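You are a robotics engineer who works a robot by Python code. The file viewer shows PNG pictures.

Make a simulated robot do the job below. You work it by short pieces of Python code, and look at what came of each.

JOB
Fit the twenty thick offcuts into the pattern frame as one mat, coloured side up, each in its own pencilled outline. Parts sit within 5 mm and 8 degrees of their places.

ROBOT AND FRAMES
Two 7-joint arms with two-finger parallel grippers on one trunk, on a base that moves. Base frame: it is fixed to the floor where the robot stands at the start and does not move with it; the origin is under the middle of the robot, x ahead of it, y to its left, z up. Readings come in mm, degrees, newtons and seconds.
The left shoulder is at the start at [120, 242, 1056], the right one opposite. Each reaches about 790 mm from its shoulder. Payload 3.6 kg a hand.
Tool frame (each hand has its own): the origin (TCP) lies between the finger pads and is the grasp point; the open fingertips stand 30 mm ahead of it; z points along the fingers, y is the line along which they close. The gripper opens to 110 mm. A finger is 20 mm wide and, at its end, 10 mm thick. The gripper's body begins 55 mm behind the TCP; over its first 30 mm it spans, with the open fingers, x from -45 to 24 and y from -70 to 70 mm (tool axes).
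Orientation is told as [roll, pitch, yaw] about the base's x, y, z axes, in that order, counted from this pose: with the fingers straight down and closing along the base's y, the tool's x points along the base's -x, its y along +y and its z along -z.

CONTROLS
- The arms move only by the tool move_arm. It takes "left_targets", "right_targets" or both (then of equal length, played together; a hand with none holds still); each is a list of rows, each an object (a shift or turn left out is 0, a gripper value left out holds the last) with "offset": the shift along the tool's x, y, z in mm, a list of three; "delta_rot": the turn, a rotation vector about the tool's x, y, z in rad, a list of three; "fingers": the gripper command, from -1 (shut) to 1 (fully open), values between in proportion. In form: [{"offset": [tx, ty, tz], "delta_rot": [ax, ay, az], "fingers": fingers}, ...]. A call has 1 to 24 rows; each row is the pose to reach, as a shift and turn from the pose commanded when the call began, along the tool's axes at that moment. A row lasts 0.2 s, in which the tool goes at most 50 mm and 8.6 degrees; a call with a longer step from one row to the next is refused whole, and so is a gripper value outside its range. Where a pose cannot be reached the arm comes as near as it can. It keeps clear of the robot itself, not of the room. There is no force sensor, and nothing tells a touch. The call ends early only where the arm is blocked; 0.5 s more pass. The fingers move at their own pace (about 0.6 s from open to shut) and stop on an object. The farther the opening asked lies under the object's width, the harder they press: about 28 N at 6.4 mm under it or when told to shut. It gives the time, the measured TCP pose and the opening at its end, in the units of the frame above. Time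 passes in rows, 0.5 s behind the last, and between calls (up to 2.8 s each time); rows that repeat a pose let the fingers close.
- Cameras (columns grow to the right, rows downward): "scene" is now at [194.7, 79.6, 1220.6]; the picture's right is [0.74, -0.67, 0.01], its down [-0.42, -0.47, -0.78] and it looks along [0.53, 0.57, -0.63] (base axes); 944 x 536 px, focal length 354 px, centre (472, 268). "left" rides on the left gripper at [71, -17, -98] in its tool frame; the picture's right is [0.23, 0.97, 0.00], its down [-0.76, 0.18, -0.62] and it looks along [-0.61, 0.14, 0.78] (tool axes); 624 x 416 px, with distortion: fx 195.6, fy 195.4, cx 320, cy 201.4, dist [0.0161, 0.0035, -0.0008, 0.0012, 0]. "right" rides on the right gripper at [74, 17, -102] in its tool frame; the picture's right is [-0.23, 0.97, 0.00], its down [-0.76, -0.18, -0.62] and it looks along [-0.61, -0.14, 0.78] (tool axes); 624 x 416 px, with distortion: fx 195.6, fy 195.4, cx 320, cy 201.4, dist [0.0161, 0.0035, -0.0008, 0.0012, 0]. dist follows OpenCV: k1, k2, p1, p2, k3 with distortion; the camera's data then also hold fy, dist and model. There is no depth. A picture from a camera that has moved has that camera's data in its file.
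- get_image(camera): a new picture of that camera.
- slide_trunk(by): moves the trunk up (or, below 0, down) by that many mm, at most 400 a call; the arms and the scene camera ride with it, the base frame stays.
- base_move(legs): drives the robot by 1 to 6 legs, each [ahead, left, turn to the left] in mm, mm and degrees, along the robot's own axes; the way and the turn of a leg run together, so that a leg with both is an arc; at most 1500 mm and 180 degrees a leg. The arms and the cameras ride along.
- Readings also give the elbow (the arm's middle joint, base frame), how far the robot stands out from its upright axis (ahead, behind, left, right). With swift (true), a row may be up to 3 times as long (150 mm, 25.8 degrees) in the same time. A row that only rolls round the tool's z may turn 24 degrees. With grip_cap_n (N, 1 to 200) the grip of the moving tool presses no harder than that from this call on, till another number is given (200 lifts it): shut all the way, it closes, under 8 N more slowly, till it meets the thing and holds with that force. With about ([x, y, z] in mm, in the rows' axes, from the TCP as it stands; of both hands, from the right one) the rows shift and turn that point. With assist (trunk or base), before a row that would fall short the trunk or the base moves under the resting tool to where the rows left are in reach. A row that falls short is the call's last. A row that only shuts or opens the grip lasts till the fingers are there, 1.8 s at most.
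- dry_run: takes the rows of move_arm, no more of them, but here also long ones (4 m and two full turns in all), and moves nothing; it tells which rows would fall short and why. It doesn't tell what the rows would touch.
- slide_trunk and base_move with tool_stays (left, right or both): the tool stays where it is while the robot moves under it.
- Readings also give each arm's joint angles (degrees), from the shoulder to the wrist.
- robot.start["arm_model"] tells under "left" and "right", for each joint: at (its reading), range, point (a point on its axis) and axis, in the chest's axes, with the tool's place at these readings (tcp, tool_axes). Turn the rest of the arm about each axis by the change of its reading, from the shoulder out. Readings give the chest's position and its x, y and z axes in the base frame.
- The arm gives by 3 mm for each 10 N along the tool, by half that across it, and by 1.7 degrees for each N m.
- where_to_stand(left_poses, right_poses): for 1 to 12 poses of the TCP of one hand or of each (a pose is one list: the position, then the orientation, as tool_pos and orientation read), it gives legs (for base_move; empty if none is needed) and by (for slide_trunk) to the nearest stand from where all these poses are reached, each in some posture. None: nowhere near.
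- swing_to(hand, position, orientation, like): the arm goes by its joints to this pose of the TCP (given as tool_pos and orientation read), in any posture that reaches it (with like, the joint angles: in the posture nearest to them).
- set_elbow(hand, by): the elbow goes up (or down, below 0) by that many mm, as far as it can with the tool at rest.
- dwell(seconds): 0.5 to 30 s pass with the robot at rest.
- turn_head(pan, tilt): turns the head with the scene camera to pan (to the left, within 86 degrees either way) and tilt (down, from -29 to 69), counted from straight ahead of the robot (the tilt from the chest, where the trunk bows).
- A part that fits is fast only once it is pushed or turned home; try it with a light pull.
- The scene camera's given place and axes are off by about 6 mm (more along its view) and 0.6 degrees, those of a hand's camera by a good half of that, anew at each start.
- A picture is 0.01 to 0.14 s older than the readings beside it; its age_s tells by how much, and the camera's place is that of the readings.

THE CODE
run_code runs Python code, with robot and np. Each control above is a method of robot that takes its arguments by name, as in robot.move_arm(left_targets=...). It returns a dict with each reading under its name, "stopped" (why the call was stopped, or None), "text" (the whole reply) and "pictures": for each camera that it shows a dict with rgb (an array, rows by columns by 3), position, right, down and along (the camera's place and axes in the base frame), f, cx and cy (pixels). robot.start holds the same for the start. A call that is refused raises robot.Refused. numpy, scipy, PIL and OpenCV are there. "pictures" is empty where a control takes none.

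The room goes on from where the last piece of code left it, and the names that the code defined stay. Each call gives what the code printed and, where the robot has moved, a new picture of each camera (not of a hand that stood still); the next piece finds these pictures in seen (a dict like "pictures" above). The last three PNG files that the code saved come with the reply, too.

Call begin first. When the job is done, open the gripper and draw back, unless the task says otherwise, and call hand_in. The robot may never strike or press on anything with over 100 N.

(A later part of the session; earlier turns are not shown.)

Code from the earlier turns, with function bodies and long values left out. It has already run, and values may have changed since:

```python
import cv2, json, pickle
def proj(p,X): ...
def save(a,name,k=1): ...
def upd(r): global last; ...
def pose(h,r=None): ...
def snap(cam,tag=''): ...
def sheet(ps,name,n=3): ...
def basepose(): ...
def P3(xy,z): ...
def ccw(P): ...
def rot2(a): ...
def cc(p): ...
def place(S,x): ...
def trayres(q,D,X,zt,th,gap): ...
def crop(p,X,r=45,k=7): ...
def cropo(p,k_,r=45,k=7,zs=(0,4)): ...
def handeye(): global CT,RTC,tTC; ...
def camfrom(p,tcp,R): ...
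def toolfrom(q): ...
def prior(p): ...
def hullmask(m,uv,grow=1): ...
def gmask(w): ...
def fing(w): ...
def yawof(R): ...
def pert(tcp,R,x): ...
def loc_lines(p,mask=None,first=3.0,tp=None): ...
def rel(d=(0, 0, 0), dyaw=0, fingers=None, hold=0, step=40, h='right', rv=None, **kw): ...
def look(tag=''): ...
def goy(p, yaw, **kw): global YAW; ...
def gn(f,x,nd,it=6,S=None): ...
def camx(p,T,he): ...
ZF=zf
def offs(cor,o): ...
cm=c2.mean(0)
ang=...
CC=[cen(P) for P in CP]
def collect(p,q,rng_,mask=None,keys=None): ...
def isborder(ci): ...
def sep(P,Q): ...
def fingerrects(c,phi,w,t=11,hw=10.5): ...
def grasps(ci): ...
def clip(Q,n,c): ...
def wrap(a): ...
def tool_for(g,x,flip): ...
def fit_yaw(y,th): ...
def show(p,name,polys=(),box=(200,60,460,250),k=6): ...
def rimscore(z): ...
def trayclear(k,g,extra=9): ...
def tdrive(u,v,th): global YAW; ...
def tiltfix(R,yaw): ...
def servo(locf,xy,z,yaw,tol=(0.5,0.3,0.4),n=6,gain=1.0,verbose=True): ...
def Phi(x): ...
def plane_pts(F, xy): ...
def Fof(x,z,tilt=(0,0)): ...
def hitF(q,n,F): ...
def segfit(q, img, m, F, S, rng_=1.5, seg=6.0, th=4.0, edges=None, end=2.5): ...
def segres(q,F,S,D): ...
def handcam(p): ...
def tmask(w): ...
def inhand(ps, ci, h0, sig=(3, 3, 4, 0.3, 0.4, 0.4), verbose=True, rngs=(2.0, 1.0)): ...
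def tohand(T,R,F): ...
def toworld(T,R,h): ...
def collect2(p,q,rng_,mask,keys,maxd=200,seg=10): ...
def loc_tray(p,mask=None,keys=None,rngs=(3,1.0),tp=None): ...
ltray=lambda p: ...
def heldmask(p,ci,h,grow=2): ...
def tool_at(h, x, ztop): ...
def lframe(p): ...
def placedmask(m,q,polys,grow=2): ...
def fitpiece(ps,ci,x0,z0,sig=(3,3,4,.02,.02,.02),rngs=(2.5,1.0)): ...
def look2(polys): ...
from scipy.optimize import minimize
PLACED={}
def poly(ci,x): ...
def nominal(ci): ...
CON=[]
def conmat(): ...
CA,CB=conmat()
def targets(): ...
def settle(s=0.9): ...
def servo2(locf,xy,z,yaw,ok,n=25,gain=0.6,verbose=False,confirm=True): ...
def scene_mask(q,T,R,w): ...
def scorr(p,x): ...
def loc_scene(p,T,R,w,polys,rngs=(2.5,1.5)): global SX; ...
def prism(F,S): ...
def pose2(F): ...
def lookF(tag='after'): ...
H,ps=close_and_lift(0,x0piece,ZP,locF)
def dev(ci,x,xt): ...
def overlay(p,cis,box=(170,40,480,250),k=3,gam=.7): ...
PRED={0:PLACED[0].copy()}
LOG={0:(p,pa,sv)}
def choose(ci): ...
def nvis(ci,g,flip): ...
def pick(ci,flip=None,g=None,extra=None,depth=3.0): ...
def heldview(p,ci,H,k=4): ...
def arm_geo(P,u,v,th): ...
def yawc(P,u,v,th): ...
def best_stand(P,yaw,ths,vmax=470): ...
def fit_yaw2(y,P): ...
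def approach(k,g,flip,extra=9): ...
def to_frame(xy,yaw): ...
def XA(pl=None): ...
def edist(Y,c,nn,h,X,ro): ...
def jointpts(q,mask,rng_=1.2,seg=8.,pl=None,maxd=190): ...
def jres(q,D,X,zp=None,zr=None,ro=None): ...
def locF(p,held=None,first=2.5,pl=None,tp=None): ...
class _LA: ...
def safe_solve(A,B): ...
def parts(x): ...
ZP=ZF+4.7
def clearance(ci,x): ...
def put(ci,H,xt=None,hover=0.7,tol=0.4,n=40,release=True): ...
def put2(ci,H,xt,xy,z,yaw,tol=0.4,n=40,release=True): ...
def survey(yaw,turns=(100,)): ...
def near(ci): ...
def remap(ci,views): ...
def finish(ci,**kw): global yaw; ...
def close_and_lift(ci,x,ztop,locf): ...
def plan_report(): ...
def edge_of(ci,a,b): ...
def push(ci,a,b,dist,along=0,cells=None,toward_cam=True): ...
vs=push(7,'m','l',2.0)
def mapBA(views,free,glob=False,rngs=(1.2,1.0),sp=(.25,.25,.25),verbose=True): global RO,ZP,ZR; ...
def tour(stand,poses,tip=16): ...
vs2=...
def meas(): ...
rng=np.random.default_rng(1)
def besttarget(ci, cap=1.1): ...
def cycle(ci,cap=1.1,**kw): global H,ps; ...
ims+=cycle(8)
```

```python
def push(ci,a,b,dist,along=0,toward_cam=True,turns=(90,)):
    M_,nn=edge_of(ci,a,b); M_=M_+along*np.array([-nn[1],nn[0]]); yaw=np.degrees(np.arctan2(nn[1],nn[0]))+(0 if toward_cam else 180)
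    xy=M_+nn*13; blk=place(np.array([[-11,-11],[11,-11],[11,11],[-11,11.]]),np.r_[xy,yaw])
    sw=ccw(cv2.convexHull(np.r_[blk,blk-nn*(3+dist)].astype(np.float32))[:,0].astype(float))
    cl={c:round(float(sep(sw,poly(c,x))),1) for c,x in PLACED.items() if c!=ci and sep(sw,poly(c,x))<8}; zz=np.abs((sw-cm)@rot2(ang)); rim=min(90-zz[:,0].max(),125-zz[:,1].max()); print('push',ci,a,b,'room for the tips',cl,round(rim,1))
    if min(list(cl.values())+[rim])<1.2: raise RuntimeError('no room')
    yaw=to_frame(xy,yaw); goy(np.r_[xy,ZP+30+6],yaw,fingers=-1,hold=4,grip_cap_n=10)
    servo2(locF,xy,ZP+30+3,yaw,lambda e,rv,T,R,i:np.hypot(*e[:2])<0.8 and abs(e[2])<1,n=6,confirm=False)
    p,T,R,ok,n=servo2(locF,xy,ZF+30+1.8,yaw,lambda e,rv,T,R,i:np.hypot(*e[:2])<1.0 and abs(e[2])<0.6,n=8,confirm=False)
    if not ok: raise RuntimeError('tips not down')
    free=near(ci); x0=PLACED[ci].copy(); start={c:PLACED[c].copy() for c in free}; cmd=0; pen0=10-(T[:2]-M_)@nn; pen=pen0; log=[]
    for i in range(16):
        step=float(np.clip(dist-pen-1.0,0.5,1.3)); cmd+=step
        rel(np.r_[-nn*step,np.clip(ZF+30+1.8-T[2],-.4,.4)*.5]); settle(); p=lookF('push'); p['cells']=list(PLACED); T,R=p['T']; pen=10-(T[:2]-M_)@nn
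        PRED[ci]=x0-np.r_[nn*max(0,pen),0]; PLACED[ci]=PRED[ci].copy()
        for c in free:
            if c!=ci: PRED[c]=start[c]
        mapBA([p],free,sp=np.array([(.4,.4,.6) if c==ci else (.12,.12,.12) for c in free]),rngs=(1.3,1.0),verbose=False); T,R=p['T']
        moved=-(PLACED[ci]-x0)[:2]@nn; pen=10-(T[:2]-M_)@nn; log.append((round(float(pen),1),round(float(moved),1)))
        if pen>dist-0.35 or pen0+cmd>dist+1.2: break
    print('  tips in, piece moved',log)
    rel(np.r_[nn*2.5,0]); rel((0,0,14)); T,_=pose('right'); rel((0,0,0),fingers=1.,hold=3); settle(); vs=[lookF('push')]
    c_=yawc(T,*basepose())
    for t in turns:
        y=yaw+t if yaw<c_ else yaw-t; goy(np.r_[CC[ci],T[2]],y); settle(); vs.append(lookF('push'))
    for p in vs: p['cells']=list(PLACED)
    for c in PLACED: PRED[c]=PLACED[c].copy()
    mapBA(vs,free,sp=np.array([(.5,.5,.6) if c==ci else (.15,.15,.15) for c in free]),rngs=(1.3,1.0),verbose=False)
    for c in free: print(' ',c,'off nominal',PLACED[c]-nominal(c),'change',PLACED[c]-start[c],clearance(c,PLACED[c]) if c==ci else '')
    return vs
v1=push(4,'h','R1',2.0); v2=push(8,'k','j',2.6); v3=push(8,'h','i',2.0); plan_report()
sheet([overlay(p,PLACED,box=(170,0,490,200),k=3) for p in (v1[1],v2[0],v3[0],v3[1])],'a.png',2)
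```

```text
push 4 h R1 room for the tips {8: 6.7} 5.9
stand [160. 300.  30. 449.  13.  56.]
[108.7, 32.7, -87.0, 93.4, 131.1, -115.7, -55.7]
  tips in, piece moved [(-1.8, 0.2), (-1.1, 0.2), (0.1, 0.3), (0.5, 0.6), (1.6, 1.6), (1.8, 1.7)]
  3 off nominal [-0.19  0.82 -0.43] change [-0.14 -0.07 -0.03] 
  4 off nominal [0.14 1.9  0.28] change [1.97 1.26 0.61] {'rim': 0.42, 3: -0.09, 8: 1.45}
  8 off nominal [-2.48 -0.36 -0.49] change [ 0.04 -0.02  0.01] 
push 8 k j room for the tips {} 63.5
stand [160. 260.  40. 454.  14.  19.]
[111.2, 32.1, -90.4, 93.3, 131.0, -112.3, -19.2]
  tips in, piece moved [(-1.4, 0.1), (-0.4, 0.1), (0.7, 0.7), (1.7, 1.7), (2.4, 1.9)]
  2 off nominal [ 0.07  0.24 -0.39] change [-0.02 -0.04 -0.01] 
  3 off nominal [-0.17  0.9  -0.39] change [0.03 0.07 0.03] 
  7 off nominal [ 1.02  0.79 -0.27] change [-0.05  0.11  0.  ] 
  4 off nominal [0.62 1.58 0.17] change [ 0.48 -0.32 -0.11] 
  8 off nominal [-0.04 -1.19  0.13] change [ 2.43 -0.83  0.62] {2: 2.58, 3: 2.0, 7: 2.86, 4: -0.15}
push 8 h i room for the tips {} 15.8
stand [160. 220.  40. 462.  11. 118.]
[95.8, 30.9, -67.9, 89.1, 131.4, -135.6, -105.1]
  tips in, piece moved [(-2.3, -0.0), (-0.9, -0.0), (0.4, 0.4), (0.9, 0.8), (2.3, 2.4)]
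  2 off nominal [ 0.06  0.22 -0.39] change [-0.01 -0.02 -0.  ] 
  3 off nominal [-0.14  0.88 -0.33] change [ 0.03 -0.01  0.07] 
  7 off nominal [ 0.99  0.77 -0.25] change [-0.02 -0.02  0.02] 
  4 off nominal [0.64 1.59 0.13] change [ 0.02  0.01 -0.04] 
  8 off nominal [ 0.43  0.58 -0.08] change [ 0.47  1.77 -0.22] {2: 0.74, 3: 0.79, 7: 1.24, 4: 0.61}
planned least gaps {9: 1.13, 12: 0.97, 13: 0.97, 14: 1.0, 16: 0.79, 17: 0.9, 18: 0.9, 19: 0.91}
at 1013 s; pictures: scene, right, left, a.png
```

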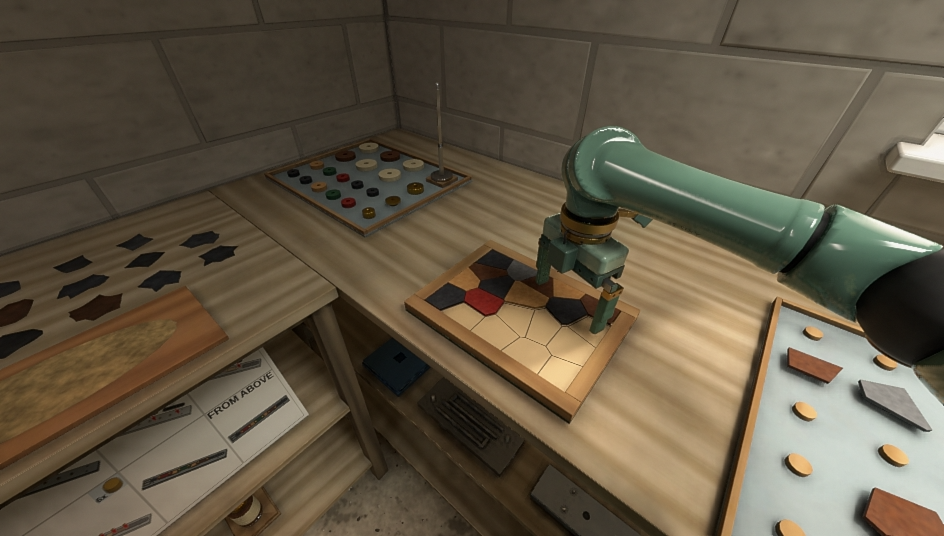

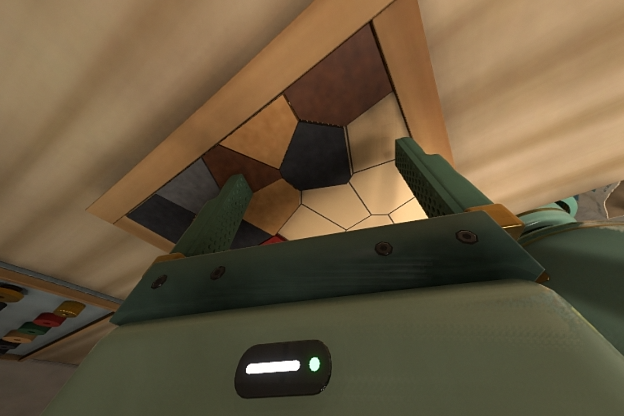

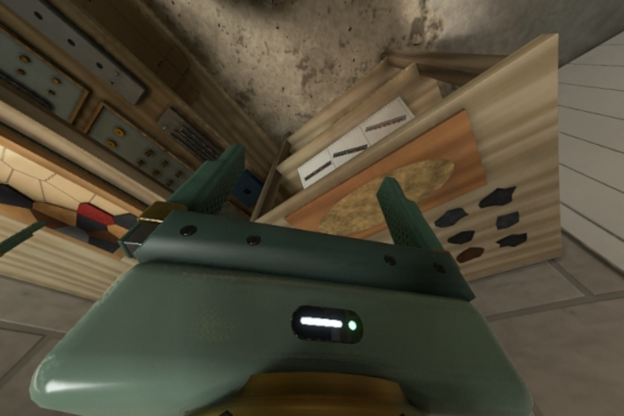

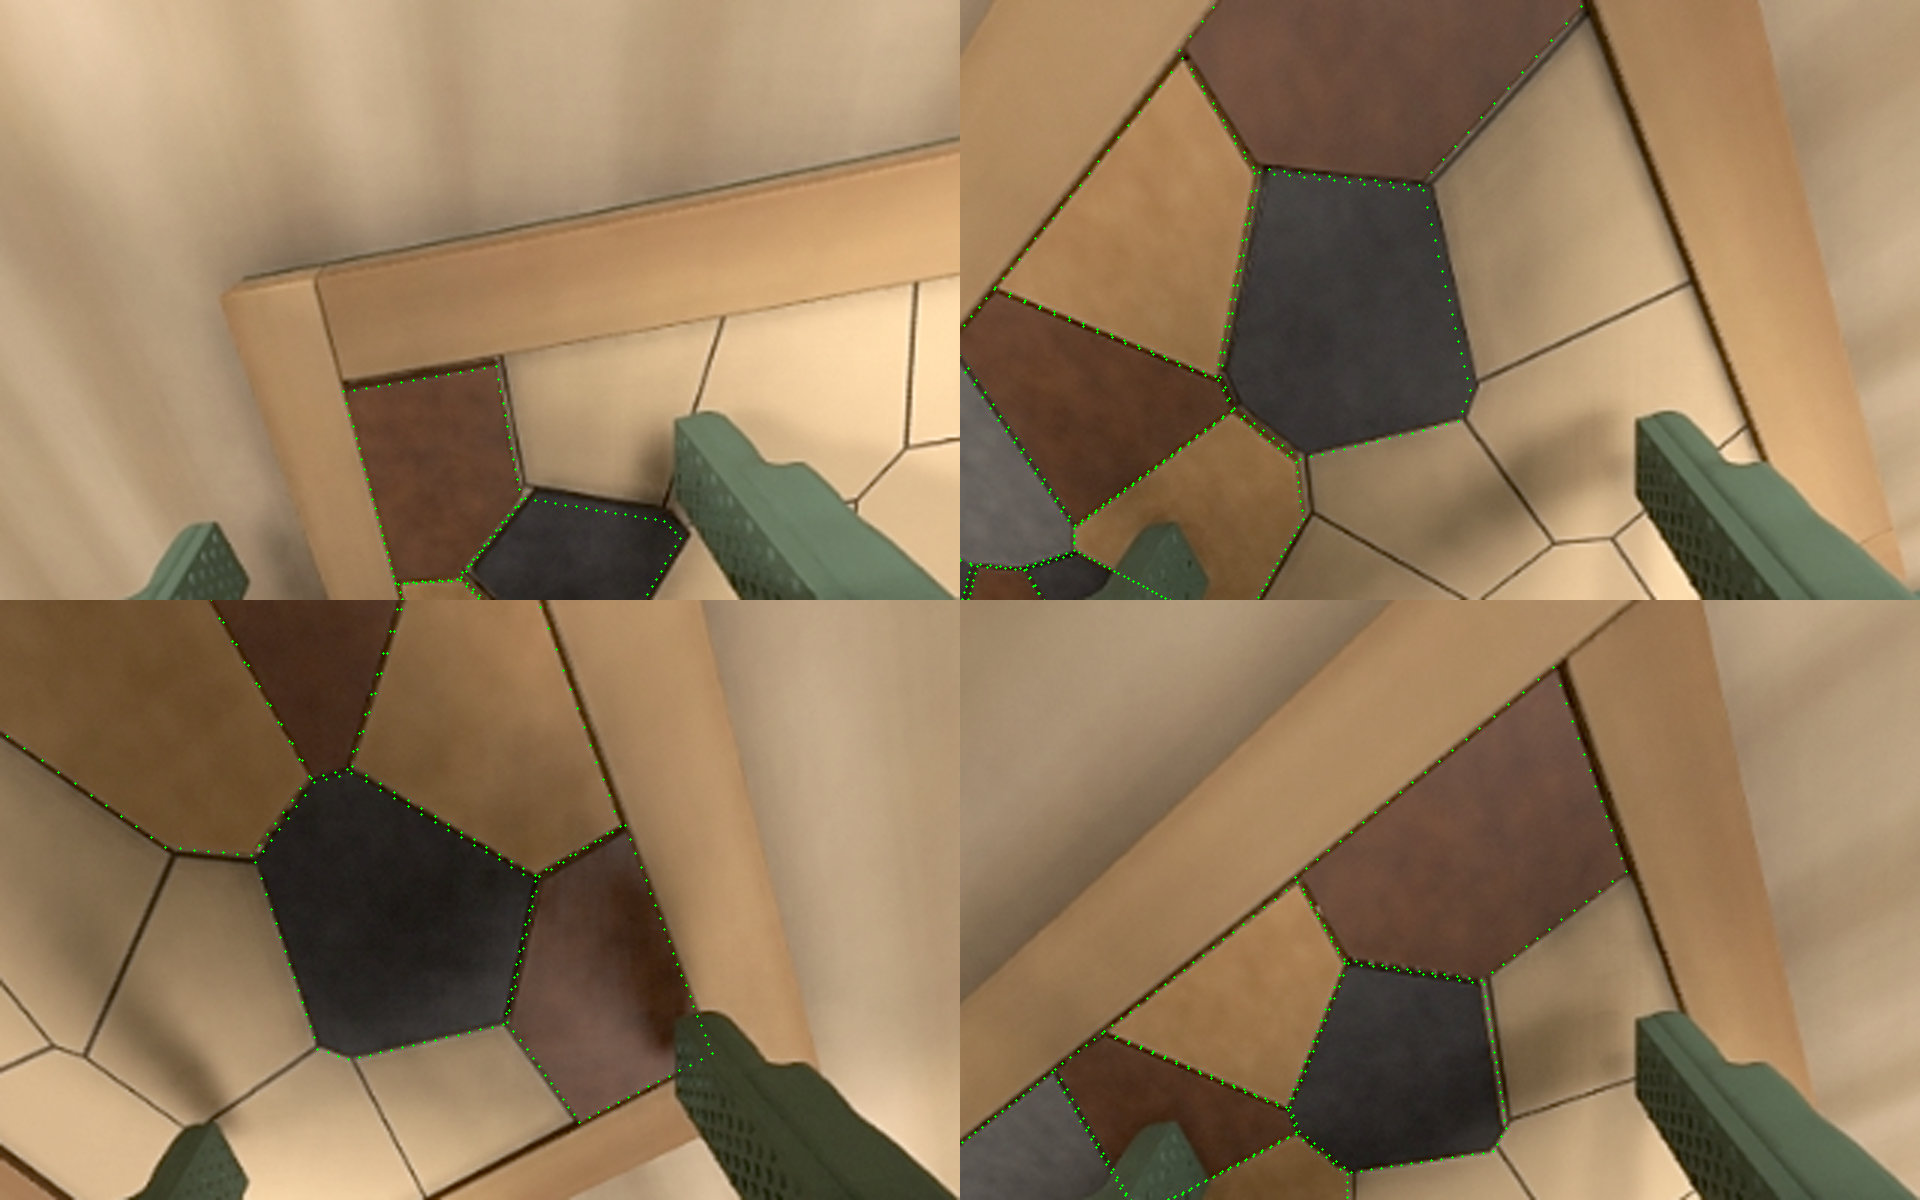

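```python
v1=push(11,'r','s',1.2)
ims=cycle(9,cap=1.3); sheet(ims,'a.png',3); ims+=cycle(12,cap=1.2); sheet(ims,'a.png',3); plan_report()
```

```text
push 11 r s room for the tips {} 14.3
stand [160. 260.  50. 458.  16.  28.]
[105.4, 28.7, -82.3, 91.7, 131.0, -120.6, -23.3]
  tips in, piece moved [(-1.2, -0.2), (-0.1, -0.2), (1.2, 1.2)]
  5 off nominal [-0.69 -1.31  0.27] change [ 0.01 -0.03  0.01] 
  6 off nominal [ 0.04 -0.81 -0.13] change [ 0.05 -0.02  0.01] 
  10 off nominal [ 0.17 -0.26 -0.21] change [-0.05  0.1  -0.01] 
  7 off nominal [ 1.08  0.6  -0.25] change [ 0.08 -0.17  0.  ] 
  11 off nominal [ 1.03 -0.06 -0.1 ] change [1.13 0.04 0.09] {6: 0.12, 10: 0.61, 7: 0.78, 15: 0.82}
  15 off nominal [ 0.81 -0.61  0.21] change [-0.01  0.   -0.  ] 
pick 9 D2 vert w 48.9 t 15 extra 9.0 clear [ 8.4 92.5] vis [36.  2.] place yaw 79
stand [100. 100.  10. 459.  10.  12.]
[100.1, 35.4, -82.8, 90.7, 123.1, -114.5, -11.3]
ready True 1 [ 10.45   3.53 -79.19 -27.22   0.09   0.25] 68
width 48.2 48.2 closed [ 10.58   3.28 -79.15 -27.61  -0.08   0.29]
inhand [ 11.2    3.82 -79.59 -27.75  -0.12   0.51] n 32 [(1, 14, -0.07, 0.12), (2, 6, 0.05, 0.09), (3, 12, -0.11, 0.12)]
stand [160. 260.  30. 466.  17.  49.]
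[114.9, 26.6, -95.8, 89.6, 131.9, -106.8, 46.4]
loc (array([ 0.94,  0.14, -0.2 , -0.02,  0.05,  0.02]), 58, 28, 0.86, 0.34)
inhand [ 11.25   4.01 -79.79 -27.75  -0.12   0.52] n 16 [(1, 7, -0.01, 0.11), (2, 3, 0.0, 0.23), (3, 6, -0.02, 0.15)]
target [-0.19  0.69 -0.01] {'rim': 1.19, 4: 2.09, 8: 1.27}
lined up True 1 err [ 0.28 -0.04 -0.  ] z 0.11 {'rim': 1.14, 4: 1.81, 8: 1.22} (array([ 0.17, -0.57,  0.09, -0.04,  0.01, -0.02]), 54, 24, 0.32, 0.24)
hand moved [ 0.07  1.03 -0.49]
  3 off nominal [-0.17  0.9  -0.3 ] change [-0.04  0.02  0.03] 
  4 off nominal [0.67 1.51 0.08] change [ 0.04 -0.09 -0.05] 
  8 off nominal [ 0.41  0.57 -0.11] change [-0.02 -0.01 -0.03] 
  9 off nominal [-0.12  0.95 -0.29] change [-0.21  0.31 -0.28] {'rim': 1.33, 4: 1.96, 8: 0.93}
  fit of the new piece per view [(14, 0.06), (19, 0.05), (13, 0.17)]
landing error in hand axes [ 0.26  0.26 -0.28] hand moved [1.11 0.15]
pick 12 B1 vert w 52.7 t -5 extra 9.0 clear [10.4 81.3] vis [21. 73.] place yaw 19
stand [220. 140.  20. 462.   2.  84.]
[117.6, 40.4, -108.9, 89.2, 127.6, -94.7, 74.1]
ready True 2 [  0.05  -4.06 -18.9  -27.2    0.15   0.24] 52
width 52.1 52.1 closed [ -0.7   -3.93 -18.95 -27.17  -0.04   0.04]
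inhand [  0.05  -3.6  -18.95 -27.43   0.04   0.31] n 40 [(0, 16, -0.06, 0.09), (2, 8, -0.03, 0.08), (3, 14, -0.04, 0.08), (4, 2, 0.15, 0.09)]
stand [160. 220.  50. 462.  11. 125.]
[126.8, 30.9, -114.0, 90.1, 135.3, -92.4, 112.6]
loc (array([ 0.52, -0.08, -0.43,  0.03,  0.05, -0.  ]), 106, 65, 0.42, 0.17)
inhand [ -0.02  -3.51 -18.74 -27.42   0.04   0.31] n 20 [(0, 8, 0.02, 0.1), (2, 4, 0.01, 0.1), (3, 7, 0.03, 0.11), (4, 1, -0.01, 0.14)]
target [ 0.94 -0.16 -0.15] {6: 2.63, 7: 1.59, 11: 1.28}
lined up True 5 err [ 0.35 -0.08  0.07] z 0.56 {6: 2.71, 7: 1.27, 11: 1.42} (array([0.4 , 0.49, 0.77, 0.04, 0.04, 0.01]), 102, 56, 0.56, 0.16)
hand moved [-0.21  0.09 -0.1 ]
  6 off nominal [ 0.04 -0.81 -0.13] change [-0.    0.01  0.  ] 
  7 off nominal [ 1.05  0.67 -0.2 ] change [-0.03  0.07  0.05] 
  11 off nominal [ 1.23 -0.07 -0.08] change [ 0.2  -0.01  0.02] 
  8 off nominal [ 0.5   0.5  -0.12] change [ 0.09 -0.07 -0.01] 
  12 off nominal [ 1.24 -0.09 -0.32] change [-0.05  0.16 -0.24] {6: 2.63, 7: 1.28, 11: 1.18}
  fit of the new piece per view [(14, 0.1), (14, 0.06), (14, 0.03)]
landing error in hand axes [ 0.    0.17 -0.24] hand moved [-0.19  0.18]
planned least gaps {13: 0.8, 14: 0.79, 16: 0.97, 17: 0.94, 18: 0.9, 19: 0.91}
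at 1126 s; pictures: scene, right, left, a.png
```

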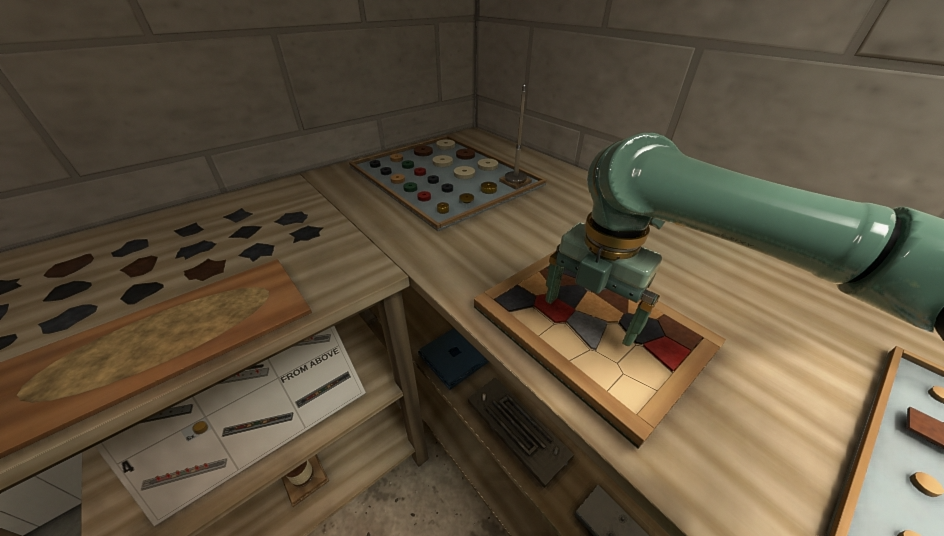

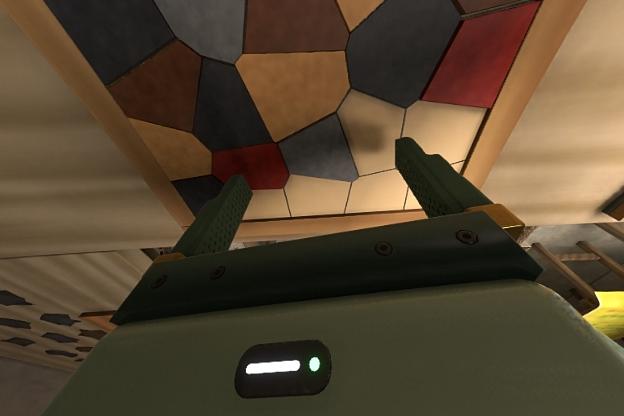

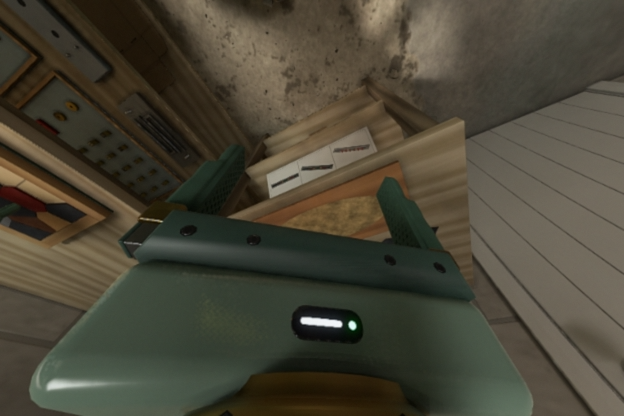

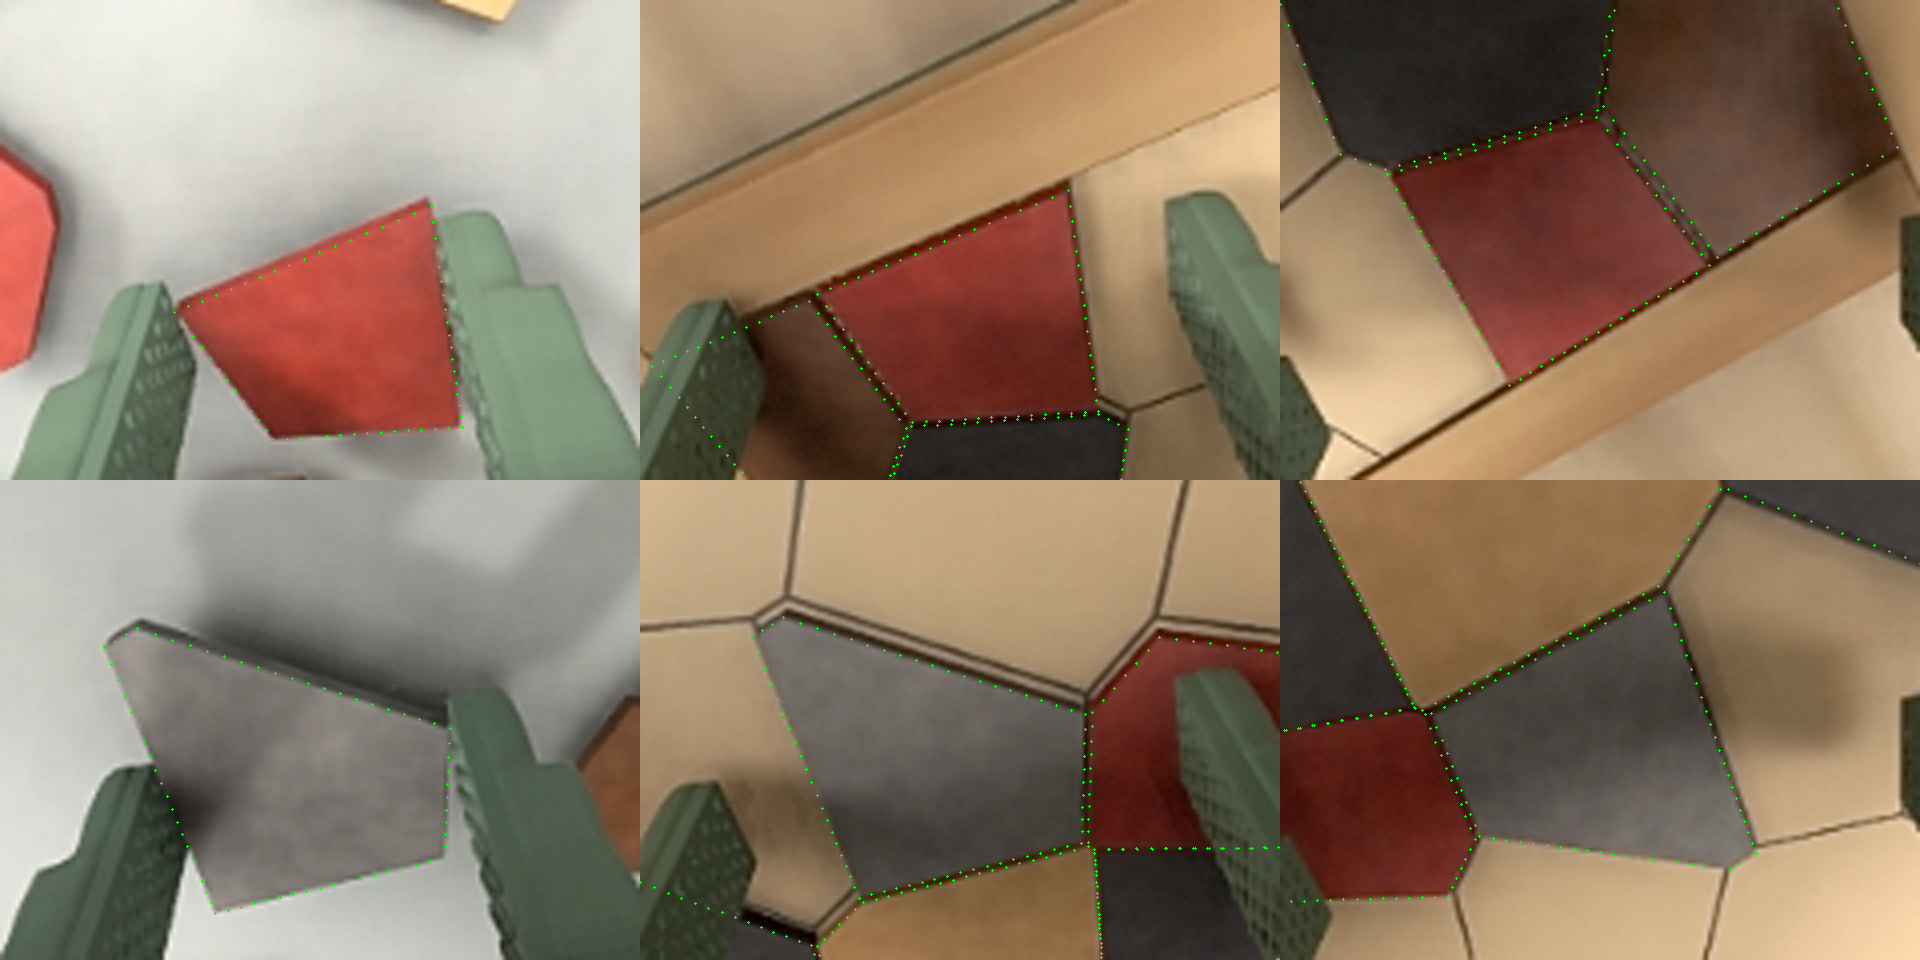

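```python
v1=push(12,'l','v',1.4); v2=push(9,'i','R2',1.6); plan_report()
ims=cycle(13,cap=1.2); sheet(ims,'a.png',3); plan_report()
```

```text
push 12 l v room for the tips {} 60.7
stand [220. 180.  50. 441.  17. 135.]
[94.2, 29.0, -67.6, 97.1, 133.6, -137.8, -121.3]
  tips in, piece moved [(-2.4, 0.3), (-1.2, 0.3), (-0.0, 0.3), (-0.0, 0.3), (0.3, 0.5), (1.5, 1.4)]
  6 off nominal [ 0.03 -0.81 -0.14] change [-0.   -0.01 -0.  ] 
  7 off nominal [ 1.02  0.57 -0.22] change [-0.03 -0.1  -0.02] 
  11 off nominal [ 1.17  0.07 -0.1 ] change [-0.06  0.14 -0.02] 
  8 off nominal [ 0.61  0.45 -0.11] change [ 0.11 -0.05  0.  ] 
  12 off nominal [ 0.58  0.98 -0.13] change [-0.66  1.07  0.19] {6: 2.53, 7: 1.44, 11: 0.2}
push 9 i R2 room for the tips {} 14.3
stand [160. 140.  50. 459.   8.  28.]
[107.6, 36.8, -85.4, 91.2, 130.5, -117.2, -24.5]
  tips in, piece moved [(-1.9, 0.0), (-0.0, 0.0), (-0.0, -0.0), (1.0, 0.9), (1.9, 1.7)]
  3 off nominal [-0.21  0.93 -0.29] change [-0.04  0.03  0.01] 
  4 off nominal [0.71 1.41 0.02] change [ 0.04 -0.1  -0.06] 
  8 off nominal [ 0.45  0.49 -0.13] change [-0.16  0.04 -0.02] 
  9 off nominal [ 1.14  0.62 -0.29] change [ 1.26 -0.33 -0.  ] {'rim': 0.99, 4: 0.78, 8: 0.77}
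planned least gaps {13: 1.24, 14: 1.07, 16: 0.93, 17: 0.94, 18: 1.0, 19: 0.98}
pick 13 D1 vert w 59.4 t -6 extra 9.0 clear [60.4 86.2] vis [38. 47.] place yaw 68
stand [100. 100.  20. 438.   8.  53.]
[94.6, 38.7, -76.0, 96.8, 123.3, -120.8, -51.1]
ready True 3 [  1.5   -4.75 -67.73 -26.73   0.03   0.12] 32
width 59.0 59.0 closed [  1.5   -4.75 -67.73 -26.73   0.03   0.12]
inhand [  1.7   -4.21 -67.56 -26.77   0.05   0.15] n 46 [(0, 6, 0.01, 0.09), (1, 14, -0.01, 0.1), (2, 4, -0.07, 0.1), (3, 4, 0.05, 0.1), (4, 18, -0.01, 0.09)]
stand [160. 180.  50. 463.  10.  75.]
[119.6, 32.8, -103.4, 89.2, 133.2, -101.5, 68.0]
loc (array([ 0.55,  0.49, -0.59,  0.04,  0.16, -0.06]), 55, 53, 0.41, 0.31)
inhand [  1.69  -4.22 -67.33 -26.78   0.05   0.16] n 22 [(0, 3, -0.0, 0.09), (1, 6, -0.09, 0.17), (2, 2, -0.12, 0.25), (3, 2, 0.0, 0.11), (4, 9, -0.22, 0.34)]
target [ 0.36  0.7  -0.07] {7: 1.43, 8: 1.32, 12: 1.37}
lined up True 2 err [0.16 0.08 0.13] z -0.02 {7: 1.23, 8: 1.18, 12: 1.28} (array([ 0.55, -0.28, -0.53,  0.05,  0.18, -0.01]), 51, 55, 0.49, 0.36)
hand moved [ 0.3   0.45 -0.79]
  7 off nominal [ 1.02  0.66 -0.23] change [-0.01  0.09 -0.  ] 
  8 off nominal [ 0.41  0.48 -0.13] change [-0.03 -0.01 -0.  ] 
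  9 off nominal [ 1.22  0.49 -0.27] change [ 0.08 -0.14  0.02] 
  12 off nominal [ 0.58  1.14 -0.21] change [-0.    0.16 -0.08] 
  13 off nominal [0.67 1.14 0.19] change [0.14 0.36 0.13] {7: 0.88, 8: 1.13, 12: 1.04}
  fit of the new piece per view [(11, 0.03), (14, 0.1), (19, 0.04)]
landing error in hand axes [0.38 0.   0.13] hand moved [ 0.5  -0.07]
planned least gaps {14: 1.03, 16: 0.92, 17: 0.92, 18: 0.98, 19: 0.99}
at 1231 s; pictures: scene, right, left, a.png
```

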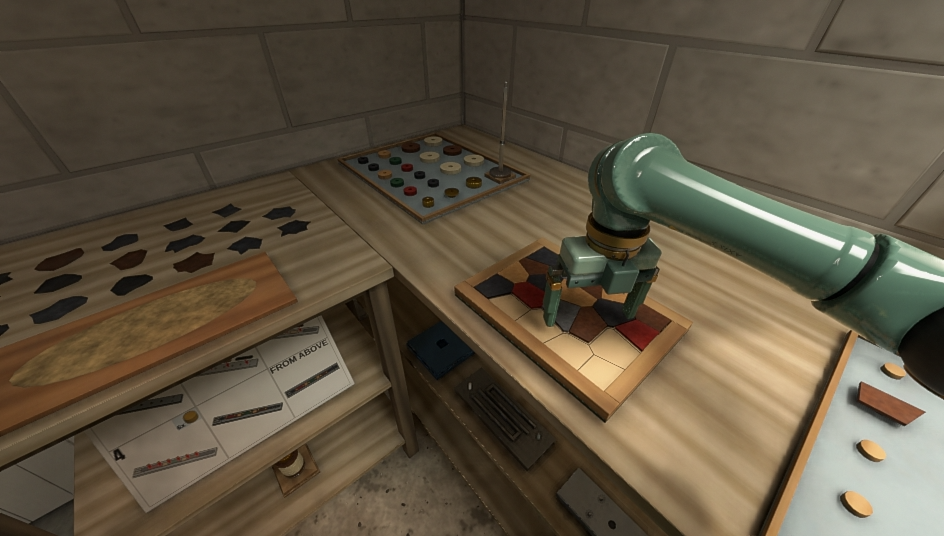

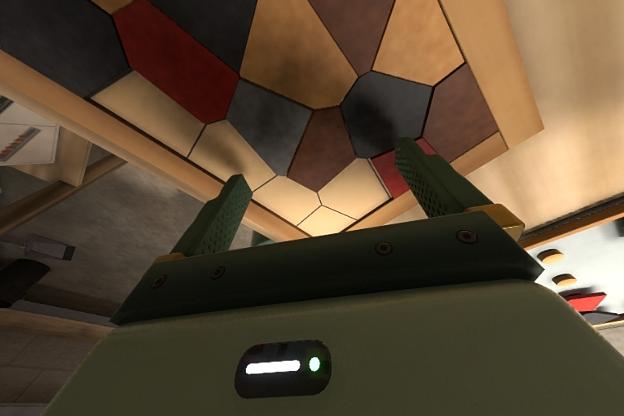

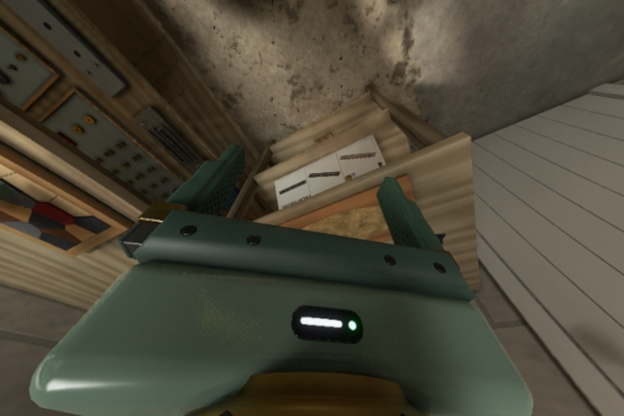

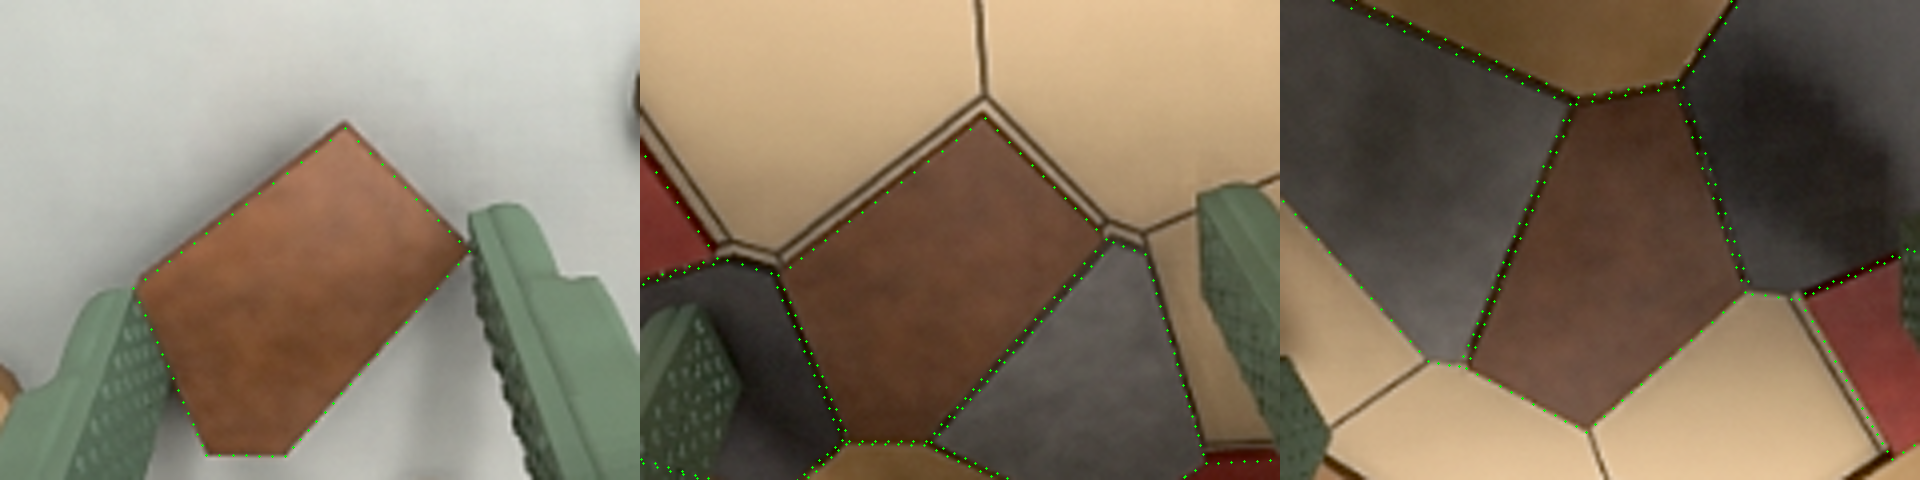

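```python
ims=cycle(14,cap=1.35); sheet(ims,'a.png',3); ims+=cycle(16,cap=1.35); sheet(ims,'a.png',3); plan_report()
```

```text
pick 14 C3 vert w 57.0 t 6 extra 9.0 clear [19.3 12.2] vis [12.  8.] place yaw 259
stand [160. 180.   0. 485.   3. 137.]
[124.9, 34.2, -122.5, 84.1, 132.6, -84.0, 123.6]
ready True 2 [  0.6    3.13 100.75 -26.87  -0.3   -0.1 ] 56
width 56.7 56.7 closed [  0.76   2.86 100.74 -27.87  -0.23  -0.24]
inhand [  0.92   3.61 100.38 -28.03  -0.34  -0.03] n 38 [(0, 2, -0.08, 0.08), (1, 9, 0.04, 0.09), (2, 11, -0.16, 0.09), (3, 2, 0.06, 0.08), (5, 14, -0.04, 0.1)]
stand [100. 300.  30. 459.  15. 132.]
[94.5, 27.3, -66.4, 90.7, 131.6, -137.9, -117.6]
loc (array([-0.93,  0.18,  0.37,  0.02,  0.13, -0.15]), 17, 60, 0.43, 0.14)
inhand [  0.89   3.55 100.31 -28.04  -0.35  -0.01] n 20 [(0, 1, 0.31, 0.19), (1, 5, -0.01, 0.09), (2, 6, -0.16, 0.1), (3, 1, 0.32, 0.17), (5, 7, -0.12, 0.11)]
target [-0.06  0.8   0.04] {'rim': 1.29, 8: 1.4, 9: 2.38, 13: 1.44}
lined up True 2 err [-0.13  0.37 -0.17] z -0.09 {'rim': 1.62, 8: 1.29, 9: 2.66, 13: 1.01} (array([-0.05,  0.12,  0.  ,  0.03,  0.11, -0.11]), 15, 62, 0.43, 0.07)
hand moved [-0.51 -0.1   0.46]
  8 off nominal [ 0.38  0.44 -0.14] change [-0.03 -0.04 -0.  ] 
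  9 off nominal [ 1.25  0.26 -0.24] change [ 0.03 -0.23  0.03] 
  13 off nominal [0.54 1.24 0.22] change [-0.13  0.11  0.02] 
  14 off nominal [ 0.03  0.64 -0.04] change [ 0.23 -0.53  0.1 ] {'rim': 1.12, 8: 1.37, 9: 2.38, 13: 1.68}
  fit of the new piece per view [(17, 0.03), (20, 0.16), (12, 0.12)]
landing error in hand axes [0.48 0.32 0.1 ] hand moved [ 0.25 -0.4 ]
Traceback (most recent call last):
  File "code61", line 12, in cycle
    H,ps=pick(ci,**kw); return finish(ci,xt=besttarget(ci,cap))
                               ~~~~~~^^^^^^^^^^^^^^^^^^^^^^^^^^
  File "code55", line 61, in finish
    return [heldview(ps[2],ci,H),overlay(pa,PLACED,box=(240,95,400,215),k=4),overlay(sv[-1],PLACED,box=(240,85,400,205),k=4)]
                                 ~~~~~~~^^^^^^^^^^^^^^^^^^^^^^^^^^^^^^^^^^^^
  File "code45", line 42, in overlay
    return show(dict(rgb=(255*(p['rgb']/255.)**gam).astype(np.uint8)),None,[(proj(q,P3(contour(poly(c,PLACED[c]),3),ZP)),(0,255,0)) for c in cis],box=box,k=k)
  File "code32", line 40, in show
    for a in uv: cv2.circle(im,tuple(np.round(((a-box[:2])+.5)*k-.5).astype(int).tolist()),1,col,-1)
                 ~~~~~~~~~~^^^^^^^^^^^^^^^^^^^^^^^^^^^^^^^^^^^^^^^^^^^^^^^^^^^^^^^^^^^^^^^^^^^^^^^^^
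cv2.error: OpenCV(4.12.0) :-1: error: (-5:Bad argument) in function 'circle'
> Overload resolution failed:
>  - Can't parse 'center'. Sequence item with index 0 has a wrong type
>  - Can't parse 'center'. Sequence item with index 0 has a wrong type
at 1286 s; pictures: scene, right, left
```

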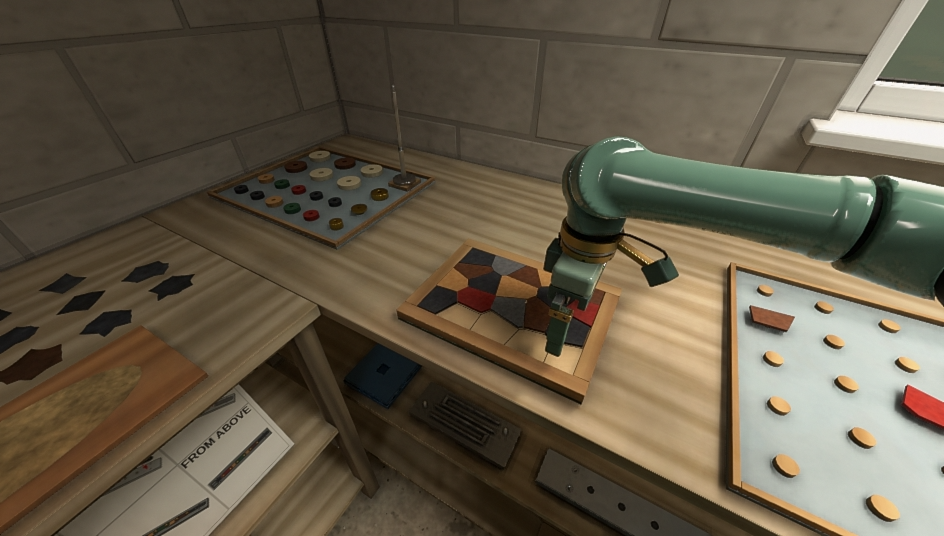

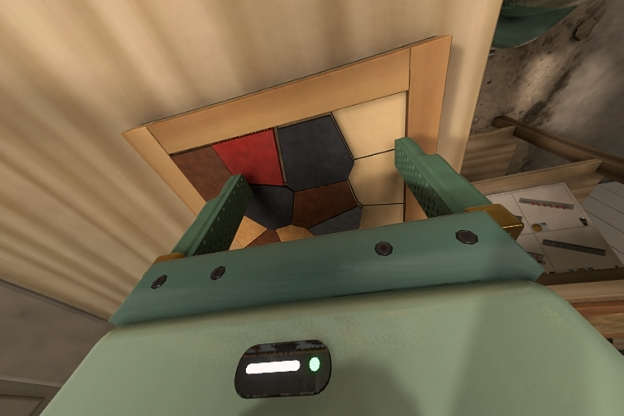

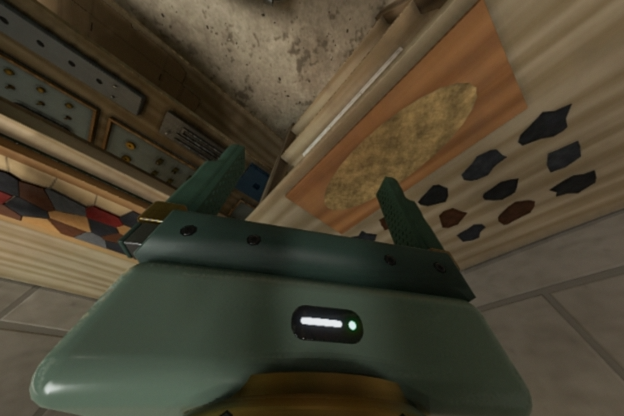

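```python
def show(p,name,polys=(),box=(200,60,460,250),k=6):
    im=cv2.resize(p['rgb'][box[1]:box[3],box[0]:box[2]],None,fx=k,fy=k,interpolation=cv2.INTER_CUBIC)
    for uv,col in polys:
        for a in uv:
            if np.abs(a).max()<2000: cv2.circle(im,tuple(np.round(((a-box[:2])+.5)*k-.5).astype(int).tolist()),1,col,-1)
    if name: save(im,name)
    return im
def placedmask(m,q,polys,grow=2):
    for P in polys:
        a=q['along']; P=clip(P,-a[:2],-(45-(ZP*a[2]-q['position']@a)))
        if len(P)>=3: hullmask(m,proj(q,np.r_[P3(P,ZF),P3(P,ZP)]),grow)
    return m
p,pa,sv=LOG[14]; ims=[heldview(ps[2],14,H),overlay(pa,PLACED,box=(240,95,400,215),k=4),overlay(sv[-1],PLACED,box=(240,85,400,205),k=4)]
v1=push(14,'x','R3',1.5); v2=push(13,'v','w',0.9); v3=push(12,'t','u',1.2); plan_report()
sheet(ims+[overlay(v[0],PLACED,box=(240,55,400,175),k=4) for v in (v1,v2,v3)],'a.png',3)
```

```text
push 14 x R3 room for the tips {} 4.7
stand [100. 260.  30. 456.  20.  61.]
[100.3, 24.2, -75.8, 92.6, 130.5, -127.5, -53.0]
  tips in, piece moved [(-1.8, -0.3), (-0.3, -0.2), (0.4, 0.1), (0.4, 0.1), (1.8, 1.3)]
  8 off nominal [ 0.47  0.4  -0.14] change [ 0.08 -0.04 -0.  ] 
  9 off nominal [ 1.04  0.27 -0.24] change [-0.21  0.01  0.01] 
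  13 off nominal [0.71 1.23 0.18] change [ 0.17 -0.01 -0.04] 
  14 off nominal [ 0.49  0.68 -0.08] change [ 0.45  0.04 -0.04] {'rim': 1.15, 8: 1.03, 9: 1.75, 13: 1.63}
push 13 v w room for the tips {12: 5.5, 14: 5.7} 21.8
stand [100. 260.  40. 448.  13.  52.]
[99.4, 31.7, -74.3, 94.6, 131.1, -128.4, -43.5]
  tips in, piece moved [(-2.5, -0.1), (-0.7, -0.1), (-0.0, 0.2), (0.8, 0.9)]
  7 off nominal [ 1.02  0.6  -0.23] change [ 0.   -0.06 -0.  ] 
  8 off nominal [ 0.51  0.38 -0.13] change [ 0.04 -0.02  0.01] 
  9 off nominal [ 1.09  0.27 -0.23] change [0.05 0.   0.01] 
  12 off nominal [ 0.46  1.25 -0.31] change [-0.12  0.12 -0.1 ] 
  13 off nominal [1.8  1.27 0.14] change [ 1.09  0.04 -0.04] {7: 0.07, 8: 0.27, 12: 1.42, 14: 1.65}
  14 off nominal [ 0.72  0.7  -0.08] change [ 0.23  0.03 -0.  ] 
push 12 t u room for the tips {} 20.8
stand [100. 300.  40. 458.  14.  29.]
[101.0, 30.2, -75.7, 91.3, 131.0, -127.2, -21.9]
  tips in, piece moved [(-2.0, -0.1), (-1.0, -0.1), (0.0, 0.2), (1.2, 1.3)]
  6 off nominal [ 0.04 -0.76 -0.14] change [ 0.01  0.06 -0.  ] 
  7 off nominal [ 1.13  0.55 -0.19] change [ 0.11 -0.05  0.04] 
  11 off nominal [ 1.01  0.12 -0.13] change [-0.16  0.05 -0.03] 
  8 off nominal [ 0.47  0.37 -0.13] change [-0.04 -0.01 -0.  ] 
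  12 off nominal [ 0.76  0.6  -0.1 ] change [ 0.31 -0.66  0.21] {6: 2.55, 7: 1.5, 11: 0.69, 13: 0.68}
  13 off nominal [1.78 1.38 0.16] change [-0.02  0.11  0.02] 
planned least gaps {16: 0.94, 17: 0.96, 18: 0.98, 19: 0.99}
at 1373 s; pictures: scene, right, left, a.png
```

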